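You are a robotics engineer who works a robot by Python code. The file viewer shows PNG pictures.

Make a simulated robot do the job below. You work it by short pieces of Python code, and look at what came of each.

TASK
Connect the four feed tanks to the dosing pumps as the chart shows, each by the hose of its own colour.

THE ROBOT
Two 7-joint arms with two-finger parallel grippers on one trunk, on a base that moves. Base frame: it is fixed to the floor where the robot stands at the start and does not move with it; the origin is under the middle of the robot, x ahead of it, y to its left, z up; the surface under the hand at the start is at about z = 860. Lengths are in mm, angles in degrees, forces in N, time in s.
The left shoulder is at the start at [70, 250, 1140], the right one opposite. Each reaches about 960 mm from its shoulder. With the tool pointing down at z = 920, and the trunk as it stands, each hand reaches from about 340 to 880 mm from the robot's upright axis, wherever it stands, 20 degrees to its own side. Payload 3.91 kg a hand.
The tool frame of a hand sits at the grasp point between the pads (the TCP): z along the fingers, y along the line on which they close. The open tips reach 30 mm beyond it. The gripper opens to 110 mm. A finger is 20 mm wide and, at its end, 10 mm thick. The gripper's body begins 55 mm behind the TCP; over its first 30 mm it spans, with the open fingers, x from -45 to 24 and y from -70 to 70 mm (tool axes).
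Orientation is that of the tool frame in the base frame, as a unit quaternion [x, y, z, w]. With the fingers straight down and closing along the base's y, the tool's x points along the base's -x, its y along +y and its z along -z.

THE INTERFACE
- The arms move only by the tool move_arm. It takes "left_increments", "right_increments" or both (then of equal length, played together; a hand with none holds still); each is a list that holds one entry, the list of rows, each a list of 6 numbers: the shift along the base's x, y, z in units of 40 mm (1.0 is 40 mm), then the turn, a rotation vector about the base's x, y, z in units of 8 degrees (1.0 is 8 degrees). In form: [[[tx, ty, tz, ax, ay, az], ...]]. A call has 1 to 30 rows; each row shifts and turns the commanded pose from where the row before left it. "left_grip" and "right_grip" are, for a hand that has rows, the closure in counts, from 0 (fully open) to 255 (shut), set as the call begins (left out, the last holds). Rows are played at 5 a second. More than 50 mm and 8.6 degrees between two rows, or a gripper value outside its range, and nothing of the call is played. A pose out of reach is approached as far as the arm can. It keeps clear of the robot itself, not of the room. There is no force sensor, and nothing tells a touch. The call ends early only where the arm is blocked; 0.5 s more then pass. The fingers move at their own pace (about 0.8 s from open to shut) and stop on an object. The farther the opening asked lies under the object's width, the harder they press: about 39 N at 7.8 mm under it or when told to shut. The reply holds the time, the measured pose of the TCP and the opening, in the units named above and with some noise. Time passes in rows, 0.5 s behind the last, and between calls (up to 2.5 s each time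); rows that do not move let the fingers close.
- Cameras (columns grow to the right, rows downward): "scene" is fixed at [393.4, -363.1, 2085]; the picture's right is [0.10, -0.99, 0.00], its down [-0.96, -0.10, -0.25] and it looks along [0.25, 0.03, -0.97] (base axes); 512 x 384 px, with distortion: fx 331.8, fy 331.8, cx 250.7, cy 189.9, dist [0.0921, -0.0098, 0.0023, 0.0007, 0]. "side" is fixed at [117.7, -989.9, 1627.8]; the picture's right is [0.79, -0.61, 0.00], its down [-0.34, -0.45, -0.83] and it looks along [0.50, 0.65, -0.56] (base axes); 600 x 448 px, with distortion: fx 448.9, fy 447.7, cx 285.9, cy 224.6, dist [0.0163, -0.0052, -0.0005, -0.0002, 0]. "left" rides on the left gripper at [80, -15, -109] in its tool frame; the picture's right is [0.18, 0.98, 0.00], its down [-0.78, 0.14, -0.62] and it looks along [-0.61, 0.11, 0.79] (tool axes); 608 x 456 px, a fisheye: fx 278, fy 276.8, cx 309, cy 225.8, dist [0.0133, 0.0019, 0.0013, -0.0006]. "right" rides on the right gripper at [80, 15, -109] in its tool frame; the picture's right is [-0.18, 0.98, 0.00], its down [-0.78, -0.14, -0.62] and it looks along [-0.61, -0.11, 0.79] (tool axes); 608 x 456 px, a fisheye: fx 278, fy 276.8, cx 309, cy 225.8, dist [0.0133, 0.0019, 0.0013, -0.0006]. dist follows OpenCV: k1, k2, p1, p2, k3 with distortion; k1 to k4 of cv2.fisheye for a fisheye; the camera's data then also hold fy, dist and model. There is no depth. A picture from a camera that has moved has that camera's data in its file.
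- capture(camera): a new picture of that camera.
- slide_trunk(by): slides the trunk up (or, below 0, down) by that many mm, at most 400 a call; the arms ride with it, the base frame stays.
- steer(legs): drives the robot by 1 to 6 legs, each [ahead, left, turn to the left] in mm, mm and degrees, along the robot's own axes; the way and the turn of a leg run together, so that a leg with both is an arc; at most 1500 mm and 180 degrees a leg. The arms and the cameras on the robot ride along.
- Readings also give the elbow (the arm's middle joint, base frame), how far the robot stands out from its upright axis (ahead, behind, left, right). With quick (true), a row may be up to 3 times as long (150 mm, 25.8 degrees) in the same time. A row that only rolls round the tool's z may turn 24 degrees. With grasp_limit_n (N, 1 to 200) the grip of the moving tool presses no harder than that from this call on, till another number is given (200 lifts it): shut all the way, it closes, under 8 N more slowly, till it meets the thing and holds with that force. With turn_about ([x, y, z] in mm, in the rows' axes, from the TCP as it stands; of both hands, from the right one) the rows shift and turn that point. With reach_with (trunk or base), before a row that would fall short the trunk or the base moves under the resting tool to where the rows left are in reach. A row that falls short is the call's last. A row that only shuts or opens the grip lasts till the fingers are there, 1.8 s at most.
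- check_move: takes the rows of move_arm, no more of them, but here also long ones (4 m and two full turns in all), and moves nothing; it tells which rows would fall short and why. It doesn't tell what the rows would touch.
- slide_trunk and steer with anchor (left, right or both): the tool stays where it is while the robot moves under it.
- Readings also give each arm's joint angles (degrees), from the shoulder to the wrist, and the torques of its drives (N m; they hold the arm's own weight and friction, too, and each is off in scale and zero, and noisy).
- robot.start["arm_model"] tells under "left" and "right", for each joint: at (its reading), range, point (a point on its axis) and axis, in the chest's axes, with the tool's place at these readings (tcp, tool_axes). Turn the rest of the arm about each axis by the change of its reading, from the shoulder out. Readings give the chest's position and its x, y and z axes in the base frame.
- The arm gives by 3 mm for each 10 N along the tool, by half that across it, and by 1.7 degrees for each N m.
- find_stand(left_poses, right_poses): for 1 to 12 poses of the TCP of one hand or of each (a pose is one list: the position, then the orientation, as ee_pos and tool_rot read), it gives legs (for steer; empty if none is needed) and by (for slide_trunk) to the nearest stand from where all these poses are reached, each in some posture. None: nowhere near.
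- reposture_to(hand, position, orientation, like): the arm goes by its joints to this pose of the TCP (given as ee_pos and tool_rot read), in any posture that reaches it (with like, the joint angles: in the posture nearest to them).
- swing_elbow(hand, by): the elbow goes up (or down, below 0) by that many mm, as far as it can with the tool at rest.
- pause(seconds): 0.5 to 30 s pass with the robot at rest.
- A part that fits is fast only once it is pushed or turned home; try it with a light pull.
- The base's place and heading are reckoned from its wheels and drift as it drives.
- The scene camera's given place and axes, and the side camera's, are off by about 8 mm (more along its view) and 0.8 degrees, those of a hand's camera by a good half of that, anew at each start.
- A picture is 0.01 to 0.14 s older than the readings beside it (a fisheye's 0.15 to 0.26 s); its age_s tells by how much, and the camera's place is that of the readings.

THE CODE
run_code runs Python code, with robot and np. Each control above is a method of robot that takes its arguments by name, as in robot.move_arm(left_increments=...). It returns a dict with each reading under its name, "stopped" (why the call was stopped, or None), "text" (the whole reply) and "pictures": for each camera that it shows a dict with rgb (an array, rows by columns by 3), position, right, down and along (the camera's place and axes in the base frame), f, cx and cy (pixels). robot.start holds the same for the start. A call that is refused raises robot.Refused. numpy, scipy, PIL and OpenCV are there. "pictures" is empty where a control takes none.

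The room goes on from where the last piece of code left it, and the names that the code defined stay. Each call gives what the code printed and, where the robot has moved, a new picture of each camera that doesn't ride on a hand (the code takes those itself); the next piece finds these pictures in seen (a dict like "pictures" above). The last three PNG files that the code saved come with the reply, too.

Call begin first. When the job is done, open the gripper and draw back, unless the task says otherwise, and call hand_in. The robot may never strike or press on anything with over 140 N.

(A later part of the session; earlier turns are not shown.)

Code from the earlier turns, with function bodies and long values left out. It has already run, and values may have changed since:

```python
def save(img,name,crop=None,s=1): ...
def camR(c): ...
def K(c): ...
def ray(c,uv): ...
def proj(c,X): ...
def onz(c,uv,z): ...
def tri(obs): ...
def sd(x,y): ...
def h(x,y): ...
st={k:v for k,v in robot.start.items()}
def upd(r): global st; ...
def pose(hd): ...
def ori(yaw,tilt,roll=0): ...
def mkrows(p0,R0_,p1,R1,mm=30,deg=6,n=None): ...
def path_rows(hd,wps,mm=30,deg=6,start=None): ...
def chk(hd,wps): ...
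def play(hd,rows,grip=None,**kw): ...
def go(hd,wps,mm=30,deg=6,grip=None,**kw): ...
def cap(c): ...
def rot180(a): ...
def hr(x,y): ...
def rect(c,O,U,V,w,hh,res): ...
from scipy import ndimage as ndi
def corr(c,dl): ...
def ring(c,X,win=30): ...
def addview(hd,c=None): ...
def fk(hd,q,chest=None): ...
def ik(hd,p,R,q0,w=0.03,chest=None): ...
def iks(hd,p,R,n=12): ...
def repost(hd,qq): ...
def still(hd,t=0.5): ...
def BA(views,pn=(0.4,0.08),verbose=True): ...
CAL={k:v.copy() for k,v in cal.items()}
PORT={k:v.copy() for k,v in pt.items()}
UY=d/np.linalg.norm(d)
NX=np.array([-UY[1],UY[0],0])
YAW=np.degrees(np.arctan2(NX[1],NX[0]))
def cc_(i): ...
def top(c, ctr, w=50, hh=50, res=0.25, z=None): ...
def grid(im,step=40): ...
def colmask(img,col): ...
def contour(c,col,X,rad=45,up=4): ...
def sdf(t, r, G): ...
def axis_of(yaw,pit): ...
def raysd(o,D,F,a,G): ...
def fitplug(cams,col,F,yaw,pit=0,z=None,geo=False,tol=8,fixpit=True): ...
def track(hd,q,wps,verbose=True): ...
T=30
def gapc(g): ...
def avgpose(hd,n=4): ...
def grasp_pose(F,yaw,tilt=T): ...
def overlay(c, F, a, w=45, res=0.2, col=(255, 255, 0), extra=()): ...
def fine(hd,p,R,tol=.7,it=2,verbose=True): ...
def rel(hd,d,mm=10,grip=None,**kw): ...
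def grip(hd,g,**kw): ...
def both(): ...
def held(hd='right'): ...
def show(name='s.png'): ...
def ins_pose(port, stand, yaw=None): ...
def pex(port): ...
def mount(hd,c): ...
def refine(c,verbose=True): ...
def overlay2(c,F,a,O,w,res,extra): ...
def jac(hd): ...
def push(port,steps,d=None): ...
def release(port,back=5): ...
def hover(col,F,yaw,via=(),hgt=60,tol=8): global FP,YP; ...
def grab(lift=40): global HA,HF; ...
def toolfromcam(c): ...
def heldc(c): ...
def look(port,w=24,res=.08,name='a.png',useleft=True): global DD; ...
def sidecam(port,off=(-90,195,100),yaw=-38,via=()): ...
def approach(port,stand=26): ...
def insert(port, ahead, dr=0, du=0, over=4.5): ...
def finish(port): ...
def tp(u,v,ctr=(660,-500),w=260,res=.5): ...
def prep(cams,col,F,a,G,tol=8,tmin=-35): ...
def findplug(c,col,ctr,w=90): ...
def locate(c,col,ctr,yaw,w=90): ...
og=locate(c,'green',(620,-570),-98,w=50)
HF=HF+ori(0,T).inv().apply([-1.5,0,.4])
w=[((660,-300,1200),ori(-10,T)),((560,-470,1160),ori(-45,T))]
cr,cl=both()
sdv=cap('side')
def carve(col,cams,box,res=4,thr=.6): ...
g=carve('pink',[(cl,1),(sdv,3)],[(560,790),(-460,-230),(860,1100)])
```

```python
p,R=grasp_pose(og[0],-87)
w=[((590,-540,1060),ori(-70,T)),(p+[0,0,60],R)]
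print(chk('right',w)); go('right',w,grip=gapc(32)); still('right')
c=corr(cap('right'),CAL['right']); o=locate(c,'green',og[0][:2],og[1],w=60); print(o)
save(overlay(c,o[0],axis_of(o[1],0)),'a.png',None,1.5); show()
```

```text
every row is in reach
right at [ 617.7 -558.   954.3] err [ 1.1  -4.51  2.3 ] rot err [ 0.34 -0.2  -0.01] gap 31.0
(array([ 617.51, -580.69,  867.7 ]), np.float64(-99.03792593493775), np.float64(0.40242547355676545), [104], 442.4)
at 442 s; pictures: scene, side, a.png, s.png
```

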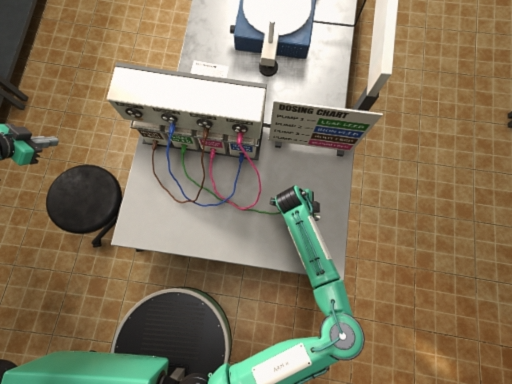

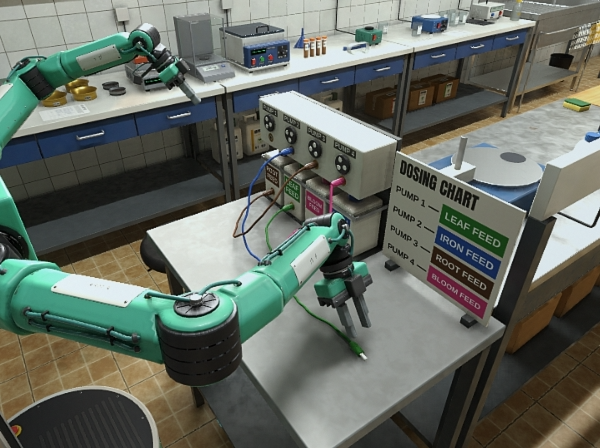

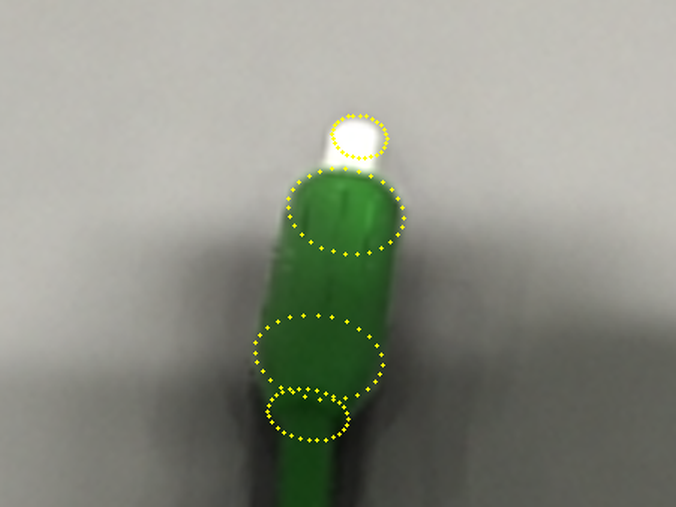

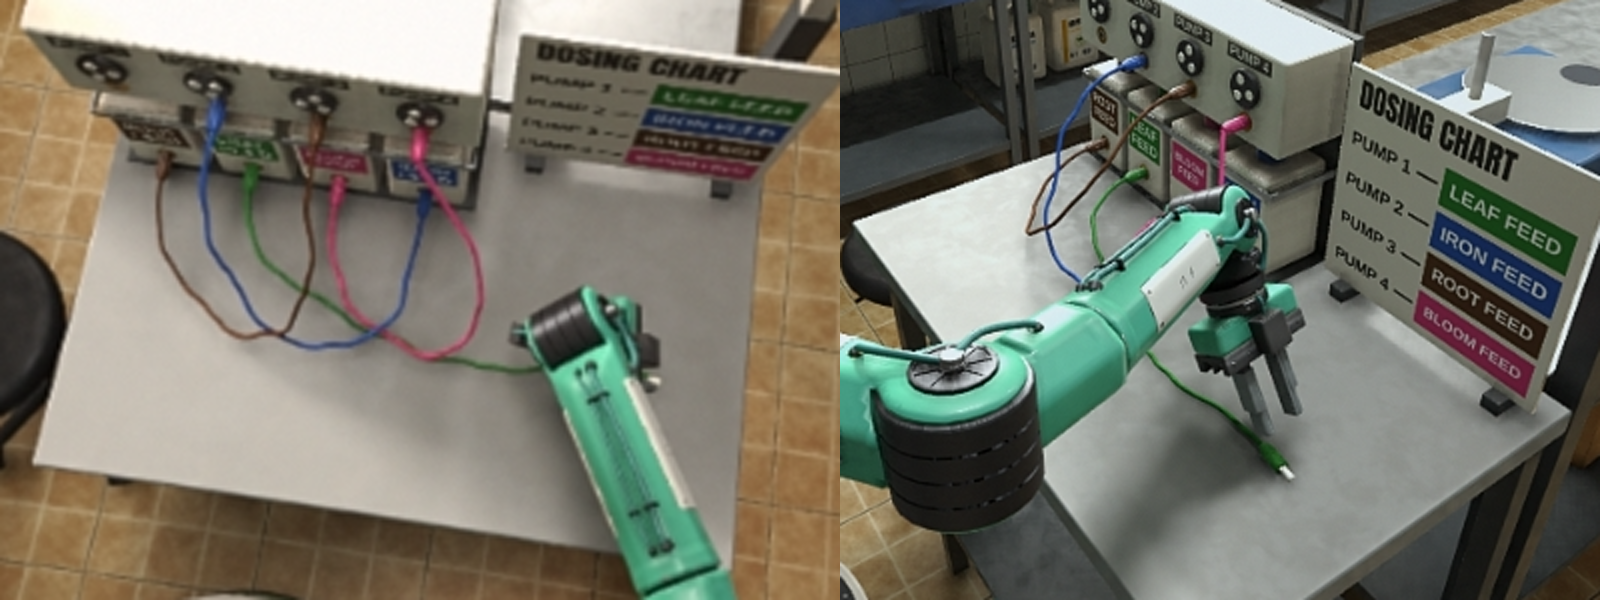

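```python
YP=-90; FP=o[0]-axis_of(o[1],0)*18.5+axis_of(YP,0)*18
grab(lift=25); HF[1]=0; print(st['right_joint angles'])
w=[((550,-490,935),ori(-62,T)),((440,-380,945),ori(-40,T)),((400,-200,960),ori(-20,T))]
w2=[((440,-10,1010),ori(-10,T)),((560,60,1110),ori(YAW,T)),ins_pose('p1',70)]
t=chk('right',w+w2); print(t)
if 'every' in t and st['right_finger_gap']>13:
    go('right',w,mm=18,deg=5); still('right'); show(); print(st['right_joint angles'],st['right_finger_gap'])
```

```text
right at [ 620.  -550.4  908.1] err [-0.41  2.02  1.1 ] rot err [-0.18  0.14 -0.12] gap 31.0
  fine right [ 619.2 -552.2  906. ] left over [ 1.21 -0.22  1.  ] [ 0.18 -0.14  0.12] it 1
  fine right [ 621.6 -552.3  890.8] left over [-1.19 -0.12  1.2 ] [-0.41  0.26  0.02] it 2
gap 14.8
HF [-12.68   0.5   34.5 ]
gap 14.8
[101.8, 60.3, -114.6, 86.9, 69.8, -88.8, 117.8]
right hand would fall short: row 3, 4 (row 3: joint 4 at its end (1 is at the shoulder); short by 128.0 mm and 14.0 degrees; another posture of the arm reaches the last pose; with reach_with the robot looks for a place from which the rows are in reach)
at 451 s; pictures: scene, side, a.png
```

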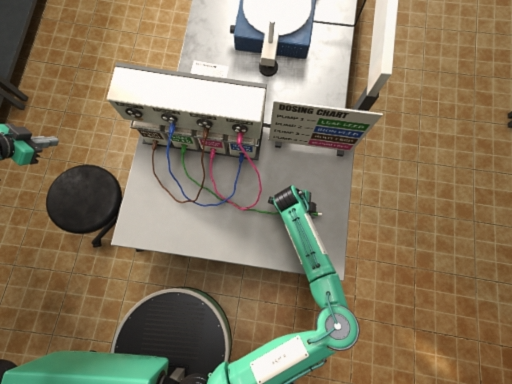

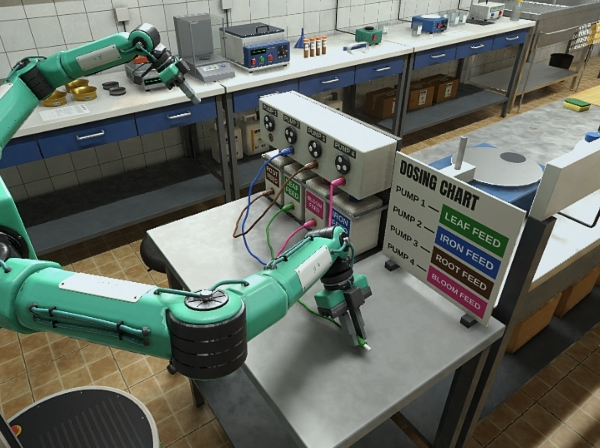

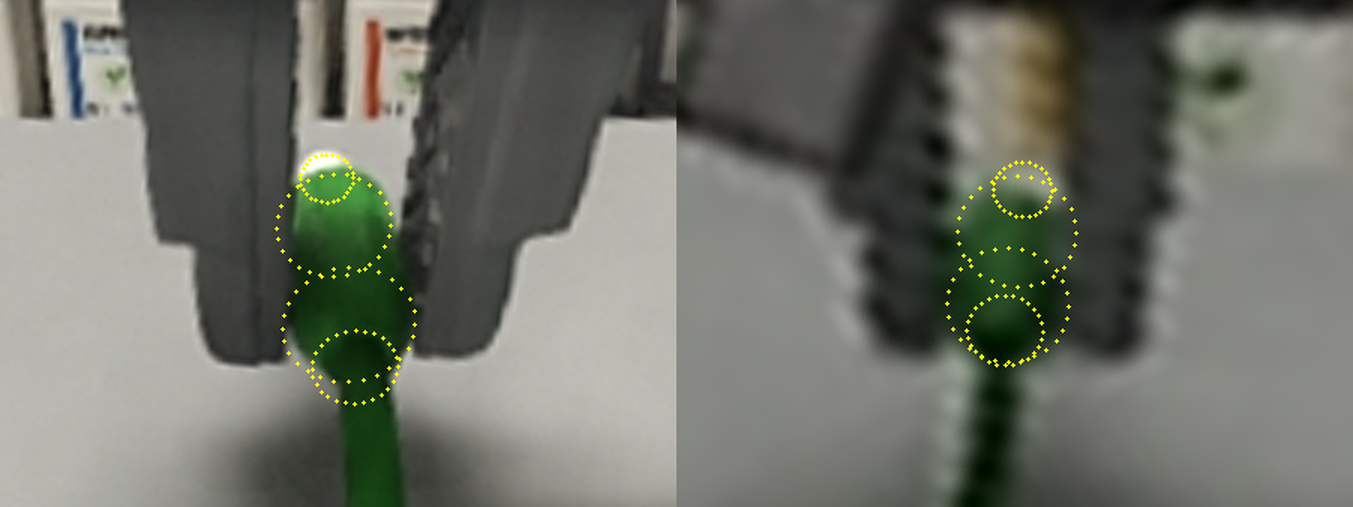

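```python
w=[((550,-490,935),ori(-62,25)),((460,-380,945),ori(-40,15)),((450,-200,960),ori(-20,8))]
w2=[((470,-10,1010),ori(-10,12)),((570,60,1110),ori(YAW,T)),ins_pose('p1',70)]
t=chk('right',w+w2); print(t)
if 'every' in t:
    go('right',w,mm=18,deg=5); still('right'); show(); print(st['right_joint angles'],st['right_finger_gap'])
    cr,cl=both(); save(np.hstack([rot180(cr['rgb']),rot180(cl['rgb'])]),'b.png',None,1.4)
```

```text
every row is in reach
right at [ 451.7 -201.7  959.7] err [ 1.7 -1.7 -0.3] rot err [ 0.19 -0.42 -0.19] gap 14.8
[105.5, 50.5, -106.0, 130.9, 86.3, -81.8, 100.3] 14.8
at 457 s; pictures: scene, side, s.png, b.png
```

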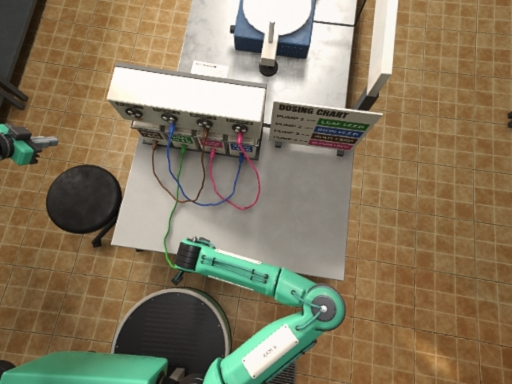

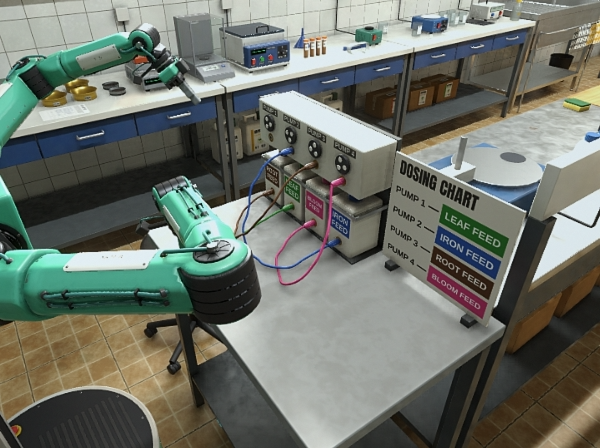

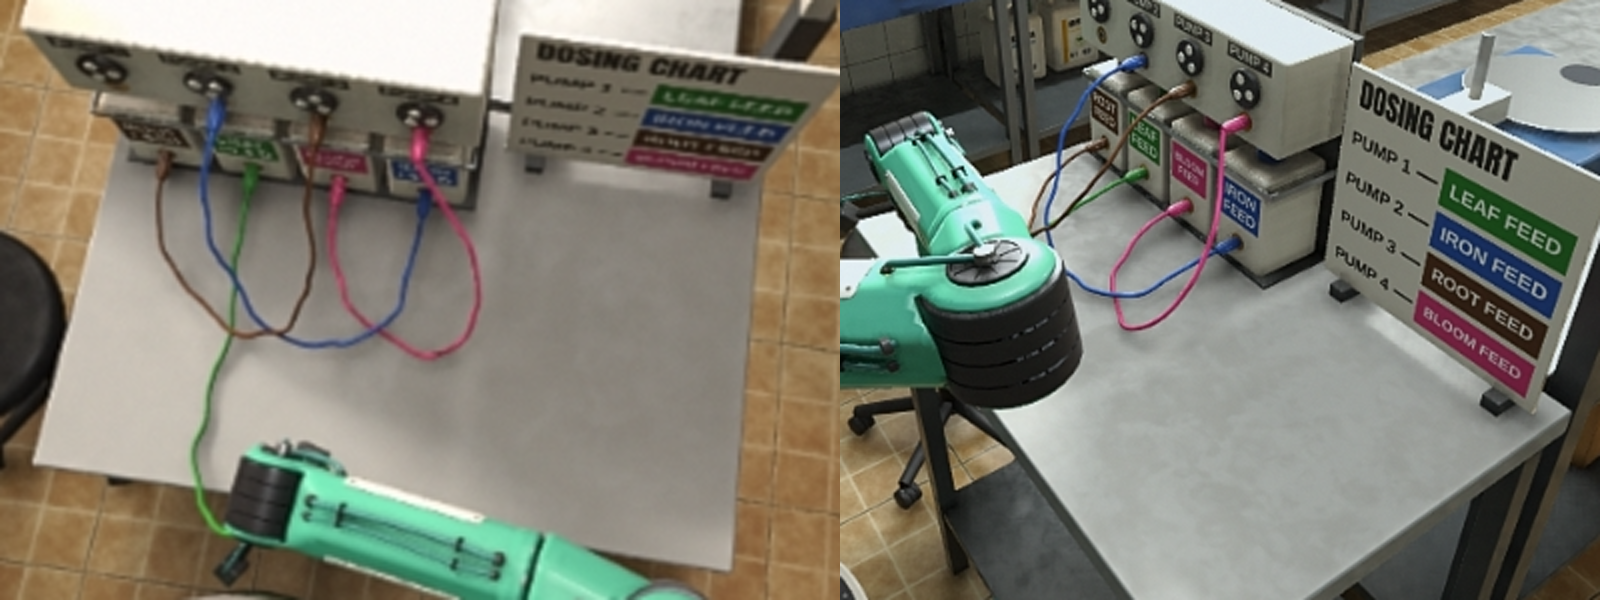

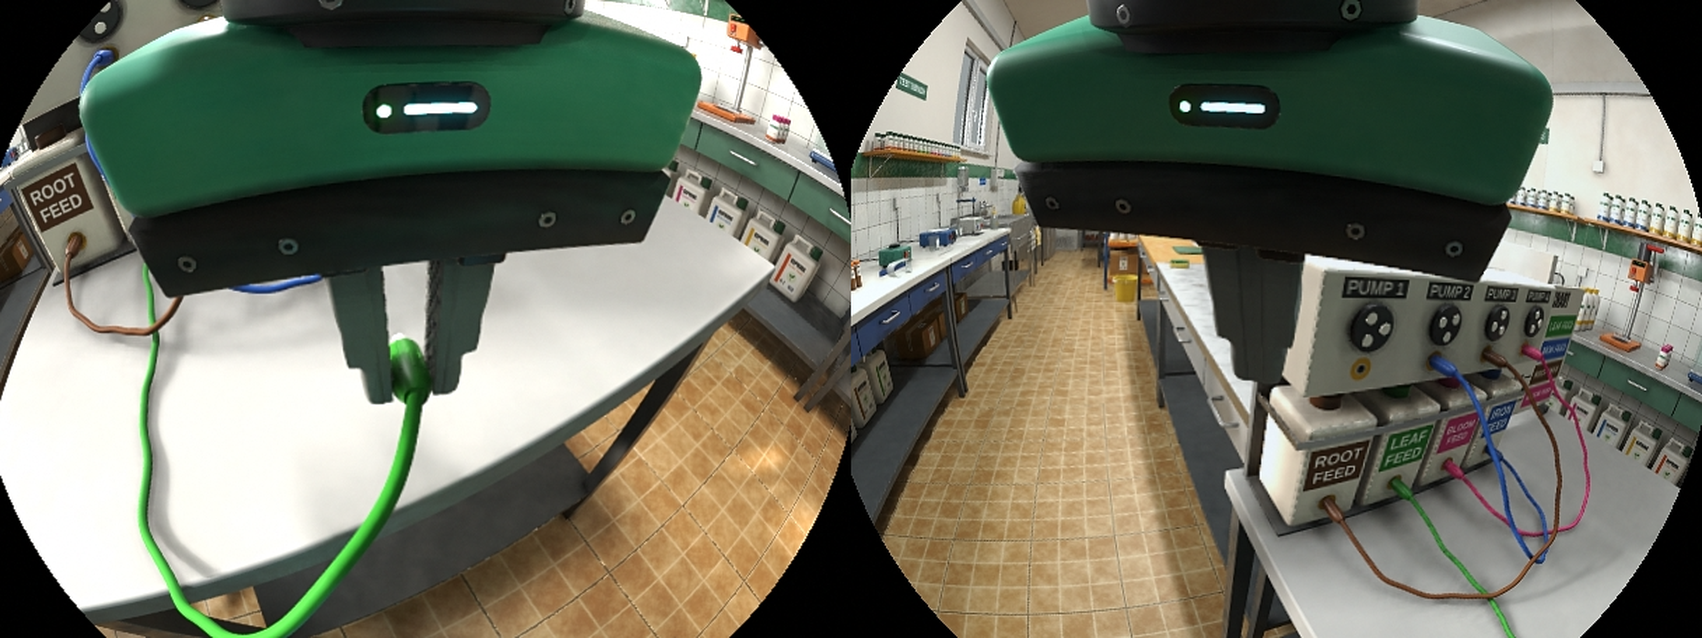

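```python
w2=[((490,-140,1120),ori(-15,15)),((570,10,1170),ori(YAW,25)),((660,48,1150),ori(YAW,T)),ins_pose('p1',70)]
t=chk('right',w2); print(t)
if 'every' in t:
    go('left',[((720,270,1200),ori(-30,35))])
    go('right',w2,mm=18,deg=5); still('right'); show(); print(st['right_joint angles'],st['right_finger_gap'])
    cr,cl=both(); save(np.hstack([rot180(cr['rgb']),rot180(cl['rgb'])]),'b.png',None,1.4)
```

```text
every row is in reach
left at [ 722.2  270.5 1199.4] err [ 2.2  0.5 -0.6] rot err [-0.    0.04 -0.03] gap 0.0
right at [ 743.4   45.9 1110.5] err [-3.5   1.2  -1.77] rot err [-0.3  -0.04 -0.2 ] gap 14.8
[109.6, 4.9, -99.8, 67.8, 83.1, -78.0, 67.9] 14.8
at 467 s; pictures: scene, side, s.png, b.png
```

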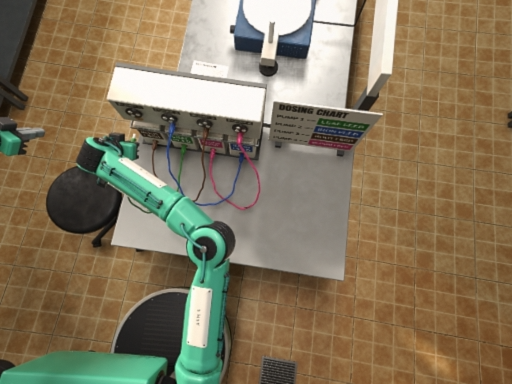

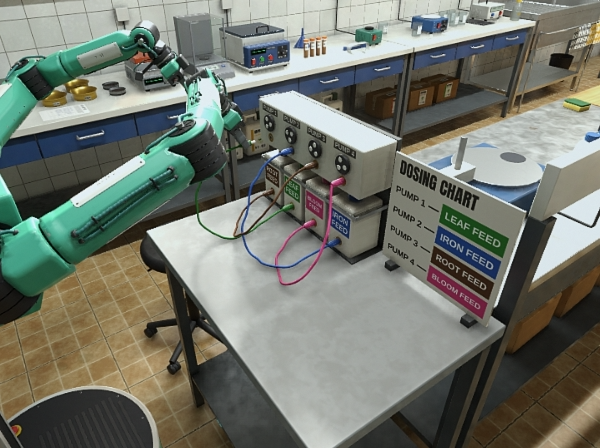

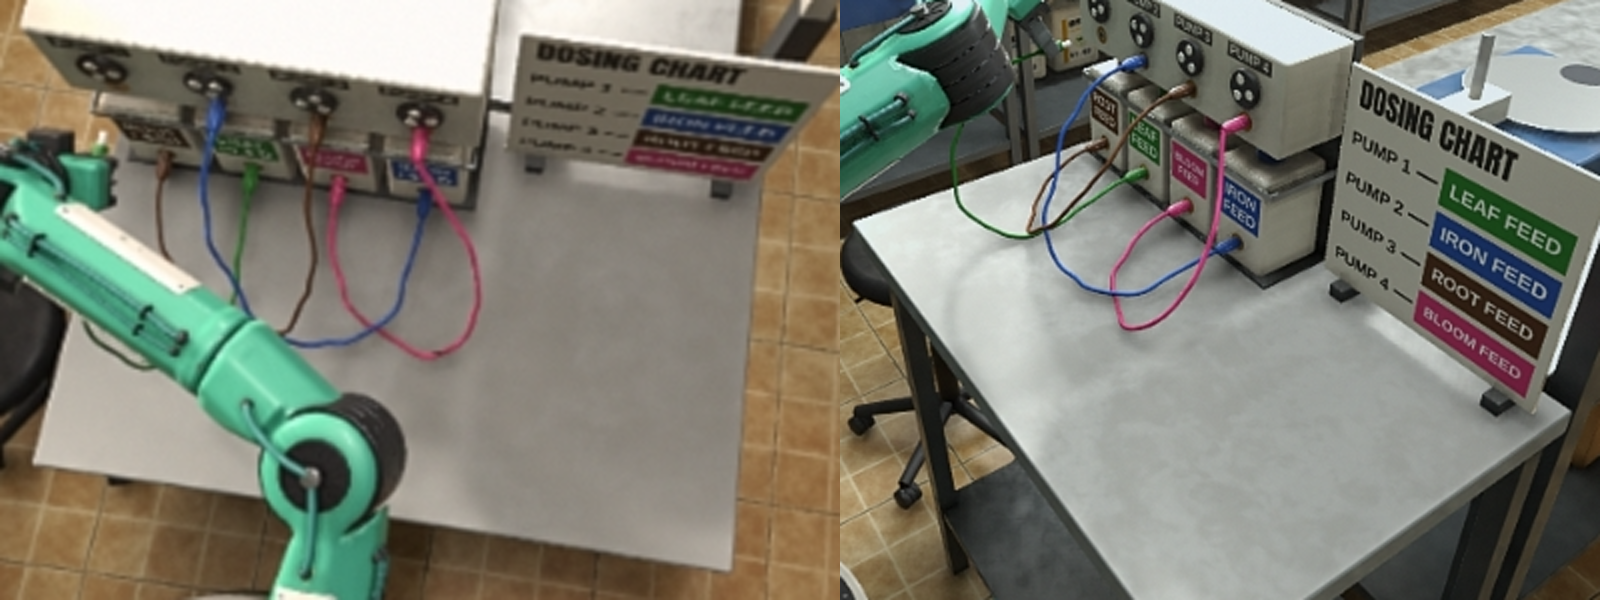

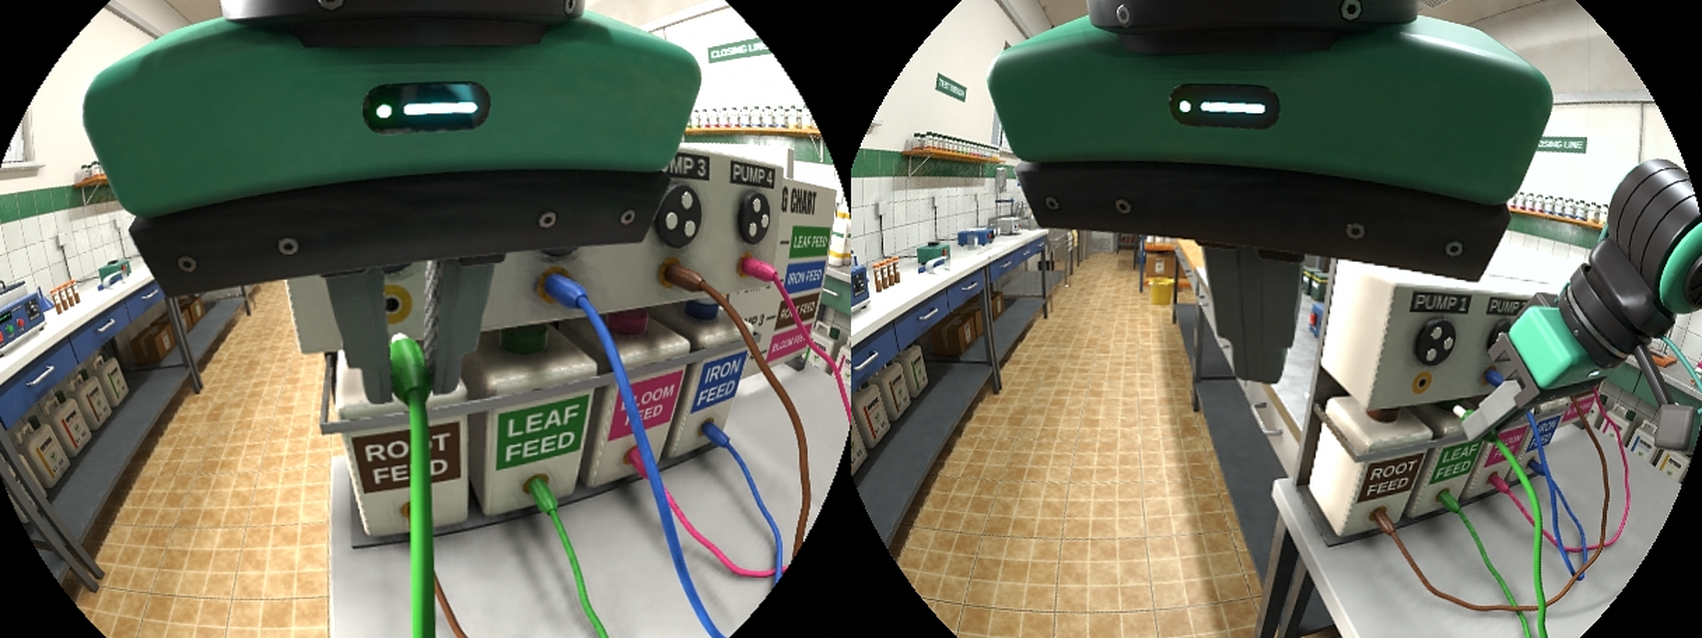

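```python
approach('p1',stand=32); sidecam('p1',off=(-85,215,105),yaw=-33)
cr,cl=look('p1')
F,a=heldc(cr)
save(np.hstack([overlay2(c,F,a,F-a*5,40,.12,pex('p1')) for c in (cr,cl)]),'b.png',None,1.2)
```

```text
right at [ 770.3   43.9 1112.9] err [0.45 0.63 0.63] rot err [-0.02  0.09  0.12] gap 14.8
left hand would fall short: row 1 (row 1: joint 7 at its end (1 is at the shoulder); short by 30.0 mm and 2.0 degrees; another posture of the arm reaches the last pose; with reach_with the robot looks for a place from which the rows are in reach)
no rings
refine ['p1'] [-0.01  0.47  0.07 -0.14  0.01 -0.06] res 0.03130677504105961
by readings (ahead,right,up) -33.6 1.4 -0.0 gap 14.8
TIP by camera (ahead,right,up) [-15.78   1.13  -0.09] axis right/up deg [-0.14 -0.  ]
at 469 s; pictures: scene, side, a.png, b.png
```

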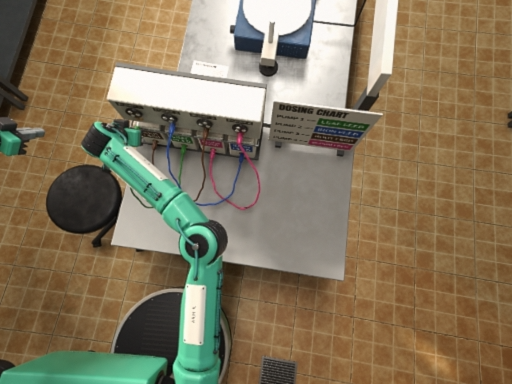

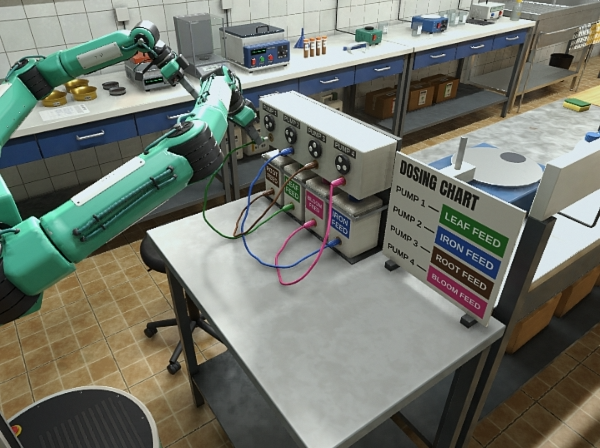

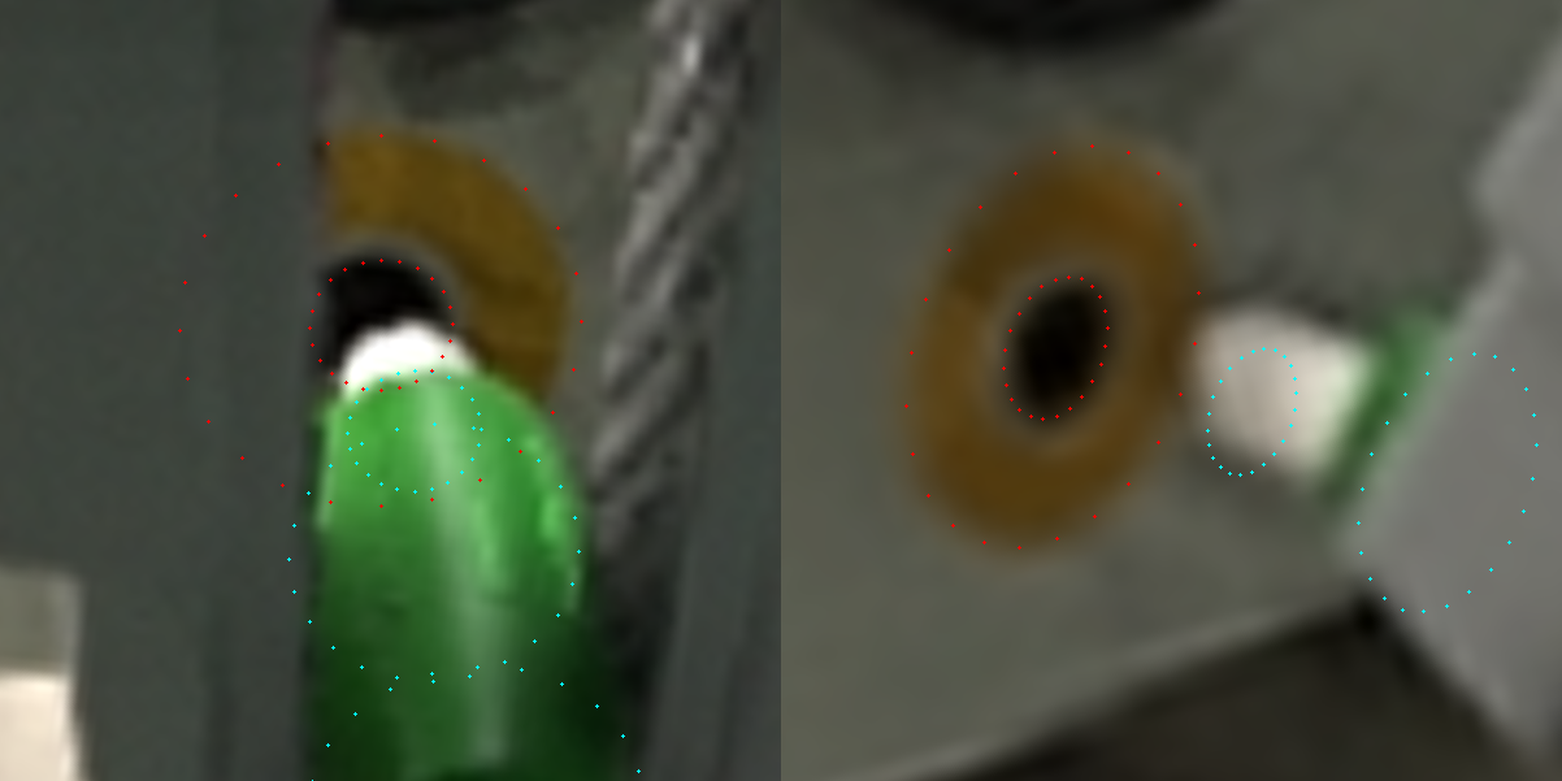

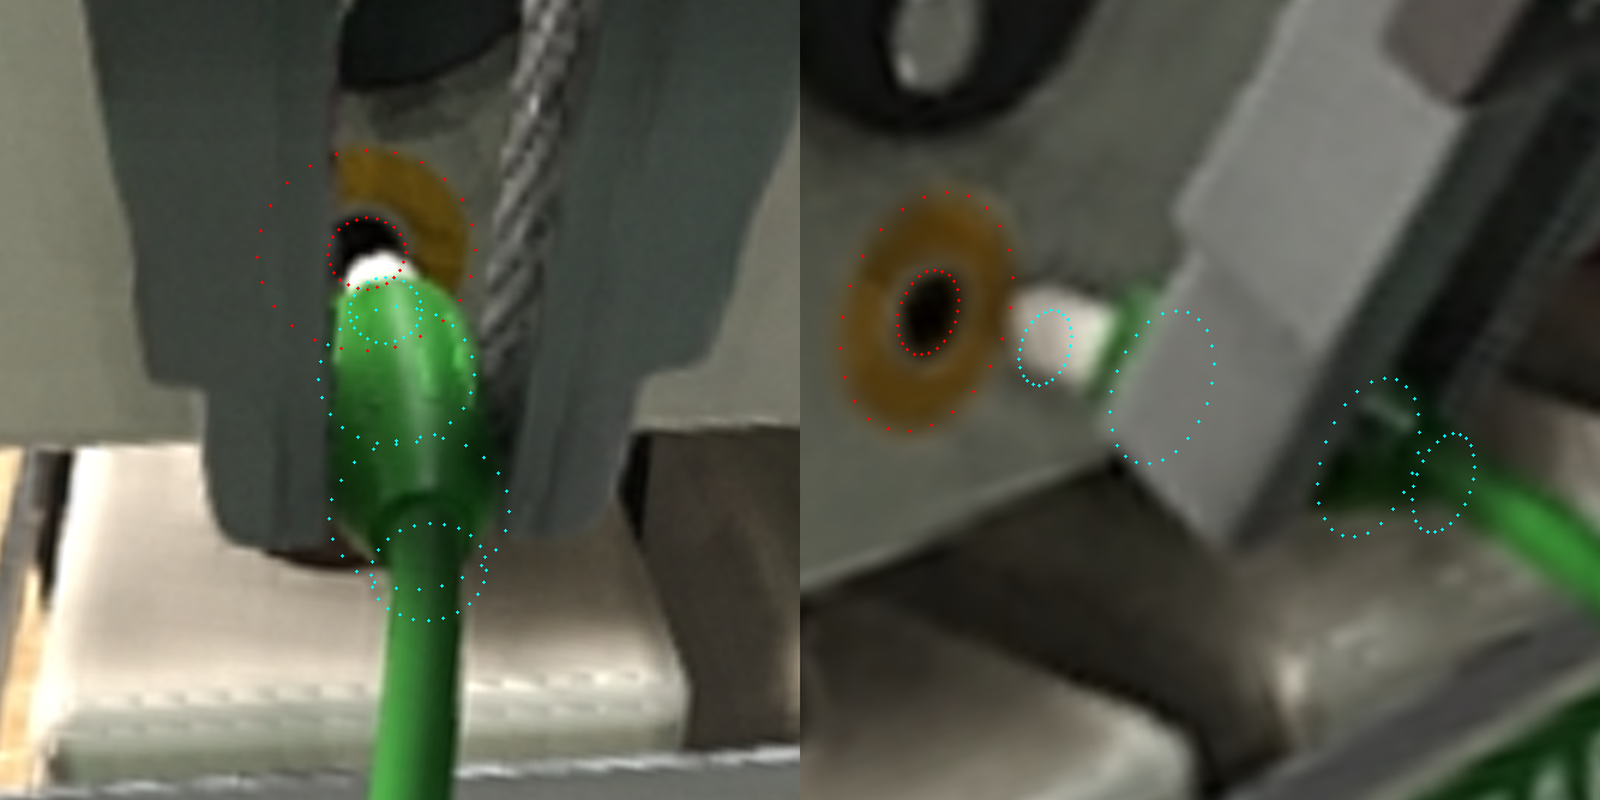

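```python
HF=HF+ori(0,T).inv().apply([3.5,0,1.5])
rel('right',-UY*1.5+[0,0,-.9]+NX*5,mm=3)
cr,cl=look('p1')
```

```text
no rings
no rings
by readings (ahead,right,up) -24.6 -0.6 2.1 gap 14.8
TIP by camera (ahead,right,up) [-9.52  0.03  1.14] axis right/up deg [-0.05 -0.03]
at 471 s; pictures: scene, side, a.png
```

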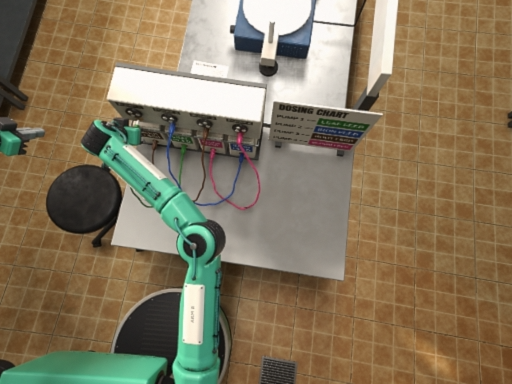

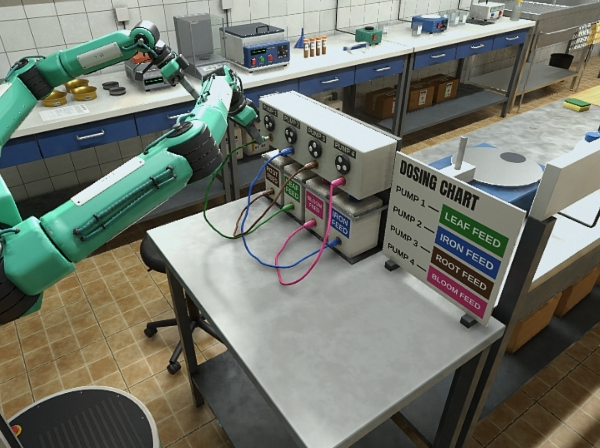

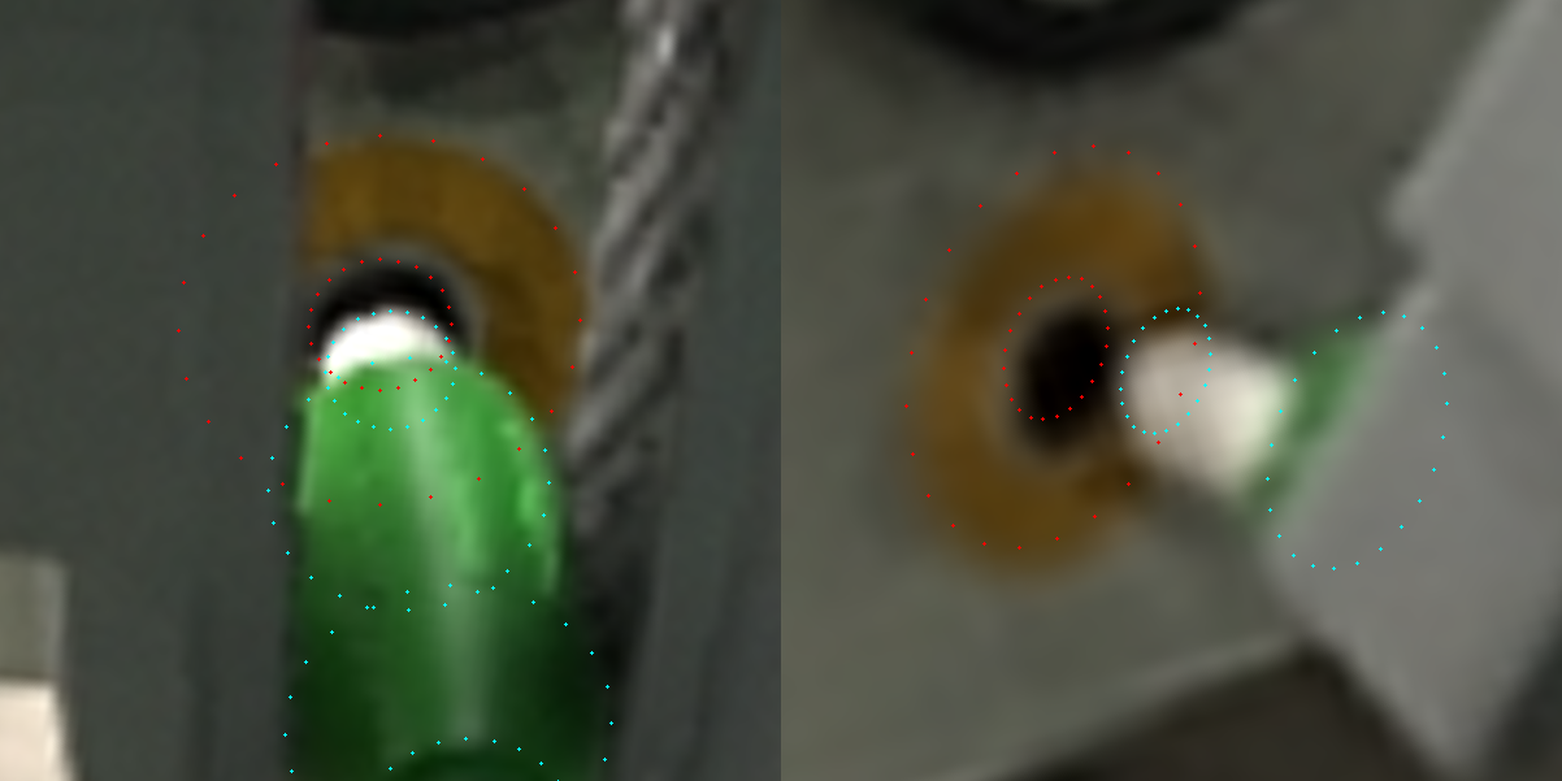

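```python
cr,cl=insert('p1',DD[0],.4,-1.1)
```

```text
cmd -16.0  plug -15.1 -0.0 1.6  force -0 -0 -0 gap 14.8
cmd -13.0  plug -12.1 0.4 -0.4  force 0 2 3 gap 14.8
cmd -10.0  plug -9.7 0.4 0.8  force 5 -1 2 gap 14.8
cmd -7.0  plug -5.8 -0.1 0.4  force 2 -0 3 gap 14.8
cmd -4.5  plug -6.0 0.2 0.1  force 7 -1 2 gap 14.7
cmd -2.0  plug -4.0 0.3 -0.0  force 11 1 3 gap 14.7
cmd 0.0  plug -2.0 0.4 -0.7  force 6 3 3 gap 14.7
cmd 2.0  plug 0.1 -0.3 0.4  force 10 -1 3 gap 14.7
cmd 4.5  plug 0.2 -0.3 0.4  force 15 -3 4 gap 14.7
no rings
no rings
by readings (ahead,right,up) 0.1 -0.3 0.4 gap 14.7
TIP by camera (ahead,right,up) [17.36  0.49 -0.03] axis right/up deg [ 0.14 -0.98]
at 478 s; pictures: scene, side, a.png
```

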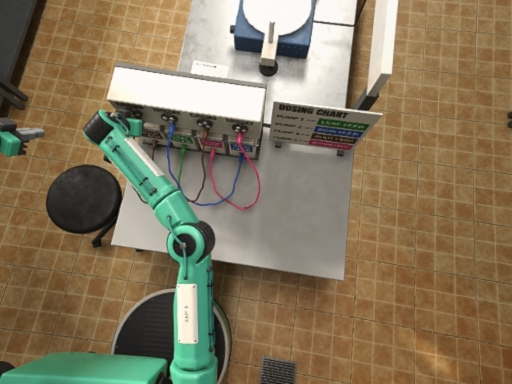

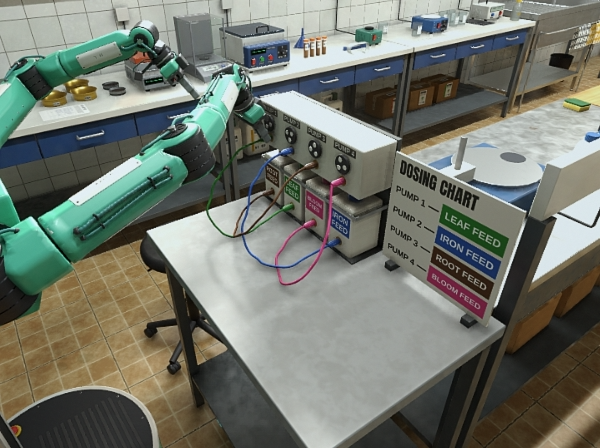

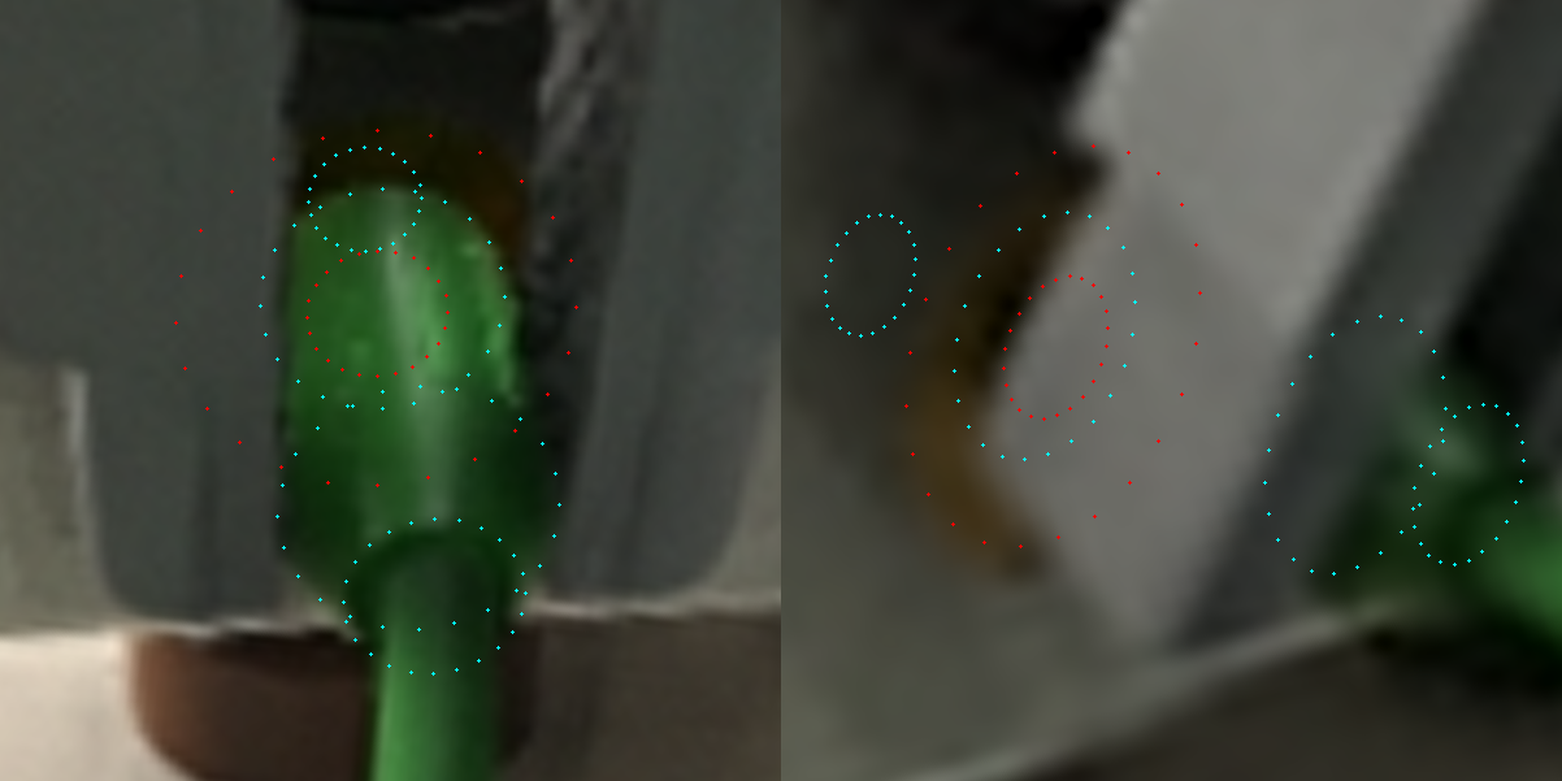

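```python
finish('p1')
```

```text
cmd 2.0  plug 0.2 -0.4 0.5  force 4 0 -0 gap 14.7
cmd -1.0  plug 0.1 -0.4 0.3  force 0 0 -2 gap 14.7
cmd -4.5  plug 0.2 -0.4 0.4  force -11 4 -2 gap 14.1
cmd -6.5  plug 0.1 -0.4 0.3  force -17 5 -4 gap 14.2
cmd -8.0  plug 0.0 -0.3 0.3  force -25 7 -3 gap 14.2
gap 32.1
no rings
no rings
at 485 s; pictures: scene, side, a.png, s.png
```

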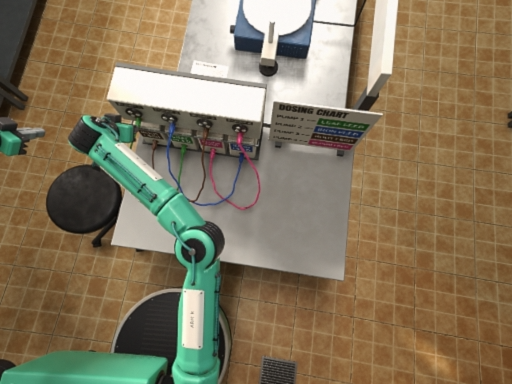

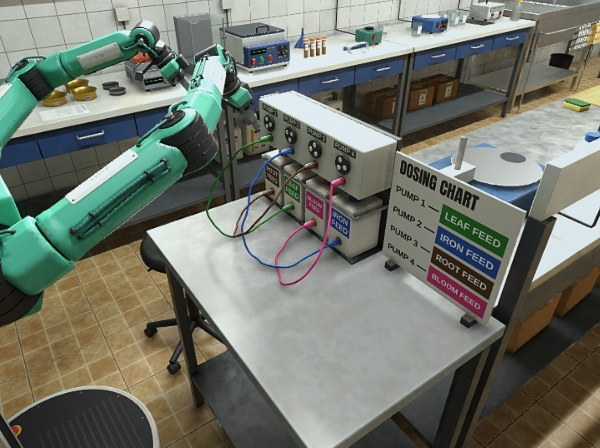

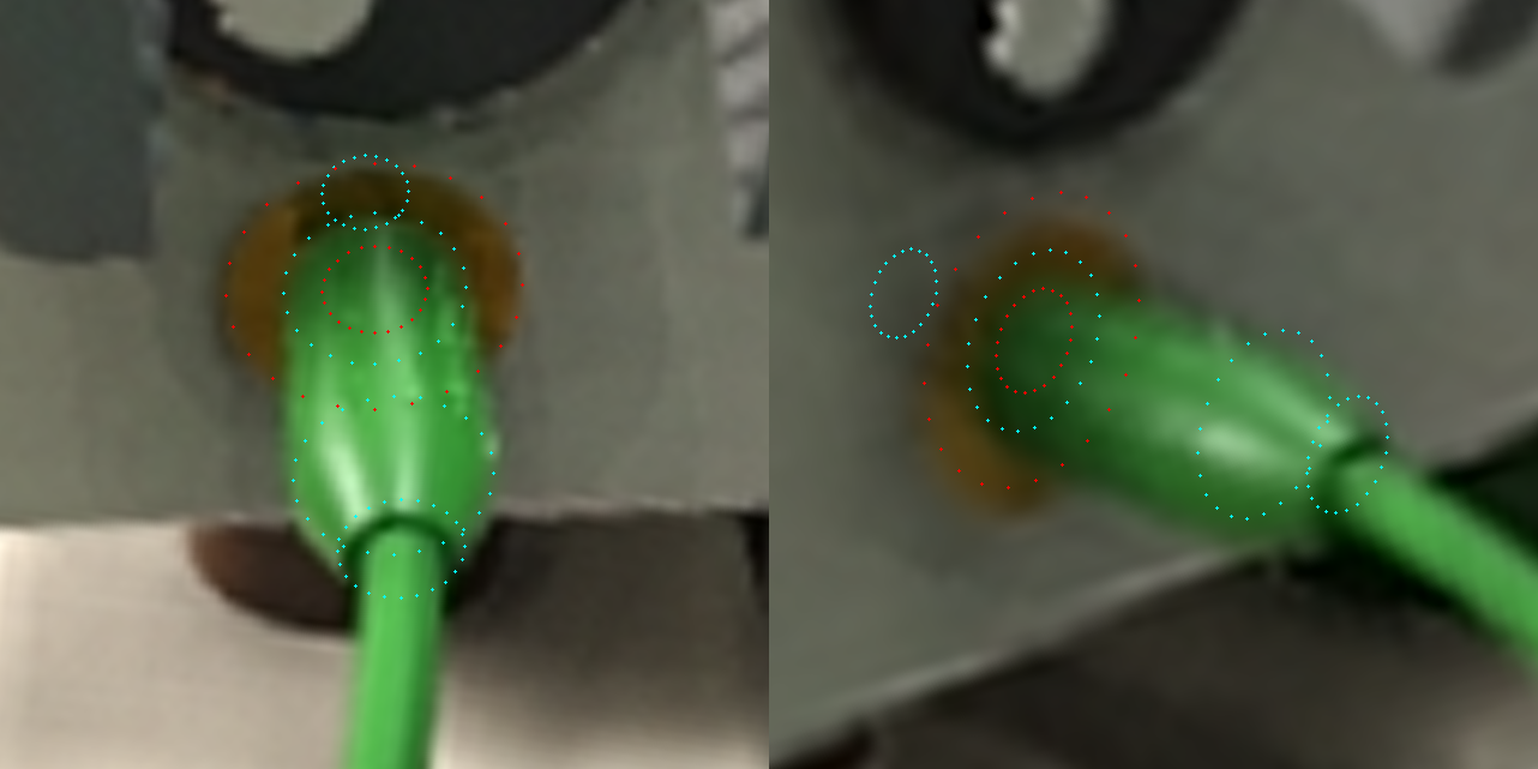

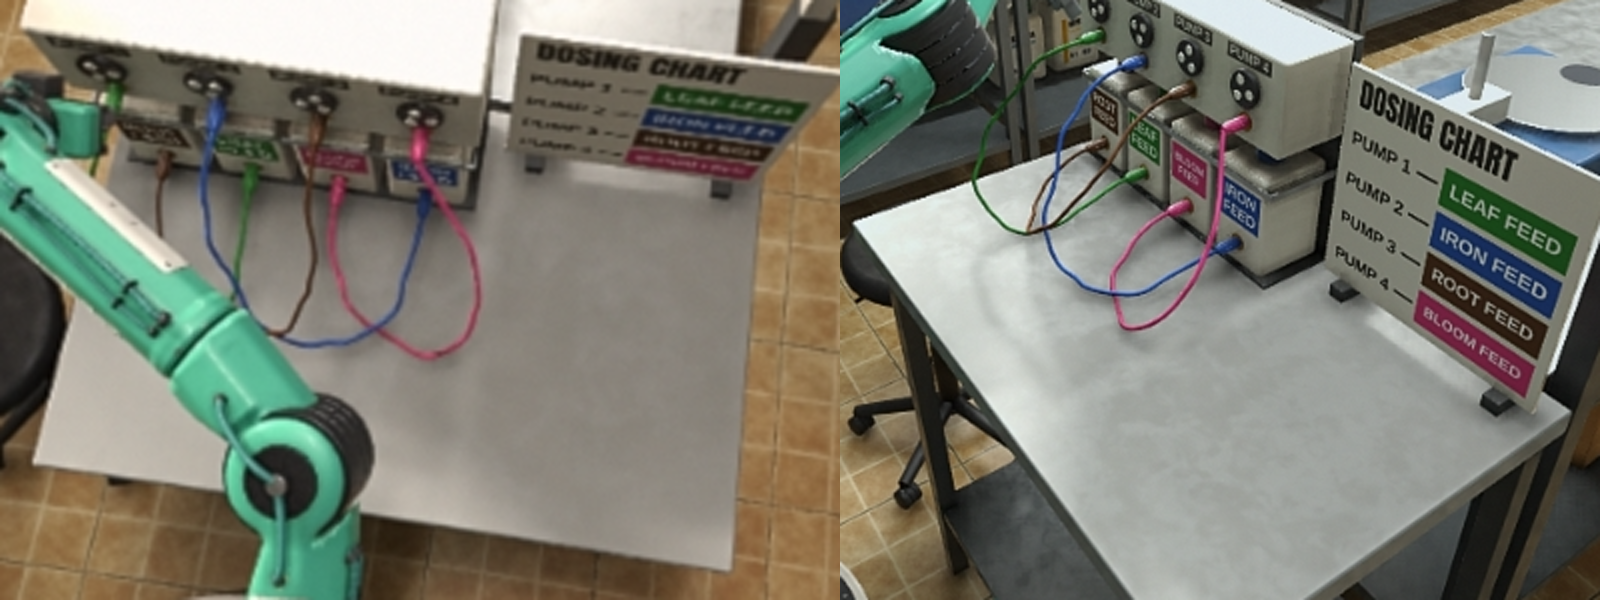

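```python
w=[((690,20,1230),ori(YAW,T)),((600,-200,1230),ori(0,38))]
print(chk('right',w)); go('right',w); 
w=[((620,230,1200),ori(-25,38))]; print(chk('left',w)); go('left',w)
upd(robot.pause(seconds=5))
cr,cl=both()
rows=[]
for c in (cr,cl):
    for ks in (['p1','p2','p3','p4'],['root','leaf','bloom','iron']):
        rows.append(np.hstack([overlay2(c,PORT[k],NX,PORT[k]-NX*15,30,.2,[]) for k in ks]))
save(np.vstack(rows),'a.png',None,1.1)
save(np.hstack([rot180(cr['rgb']),rot180(cl['rgb'])]),'b.png',None,1.4)
```

```text
every row is in reach
right at [ 598.9 -200.  1232. ] err [-1.1  0.   2. ] rot err [0.36 0.19 0.  ] gap 32.1
every row is in reach
left at [ 618.9  227.5 1204.3] err [-1.1 -2.5  4.3] rot err [-0.31 -0.21 -0.14] gap 0.0
at 495 s; pictures: scene, side, a.png, b.png
```

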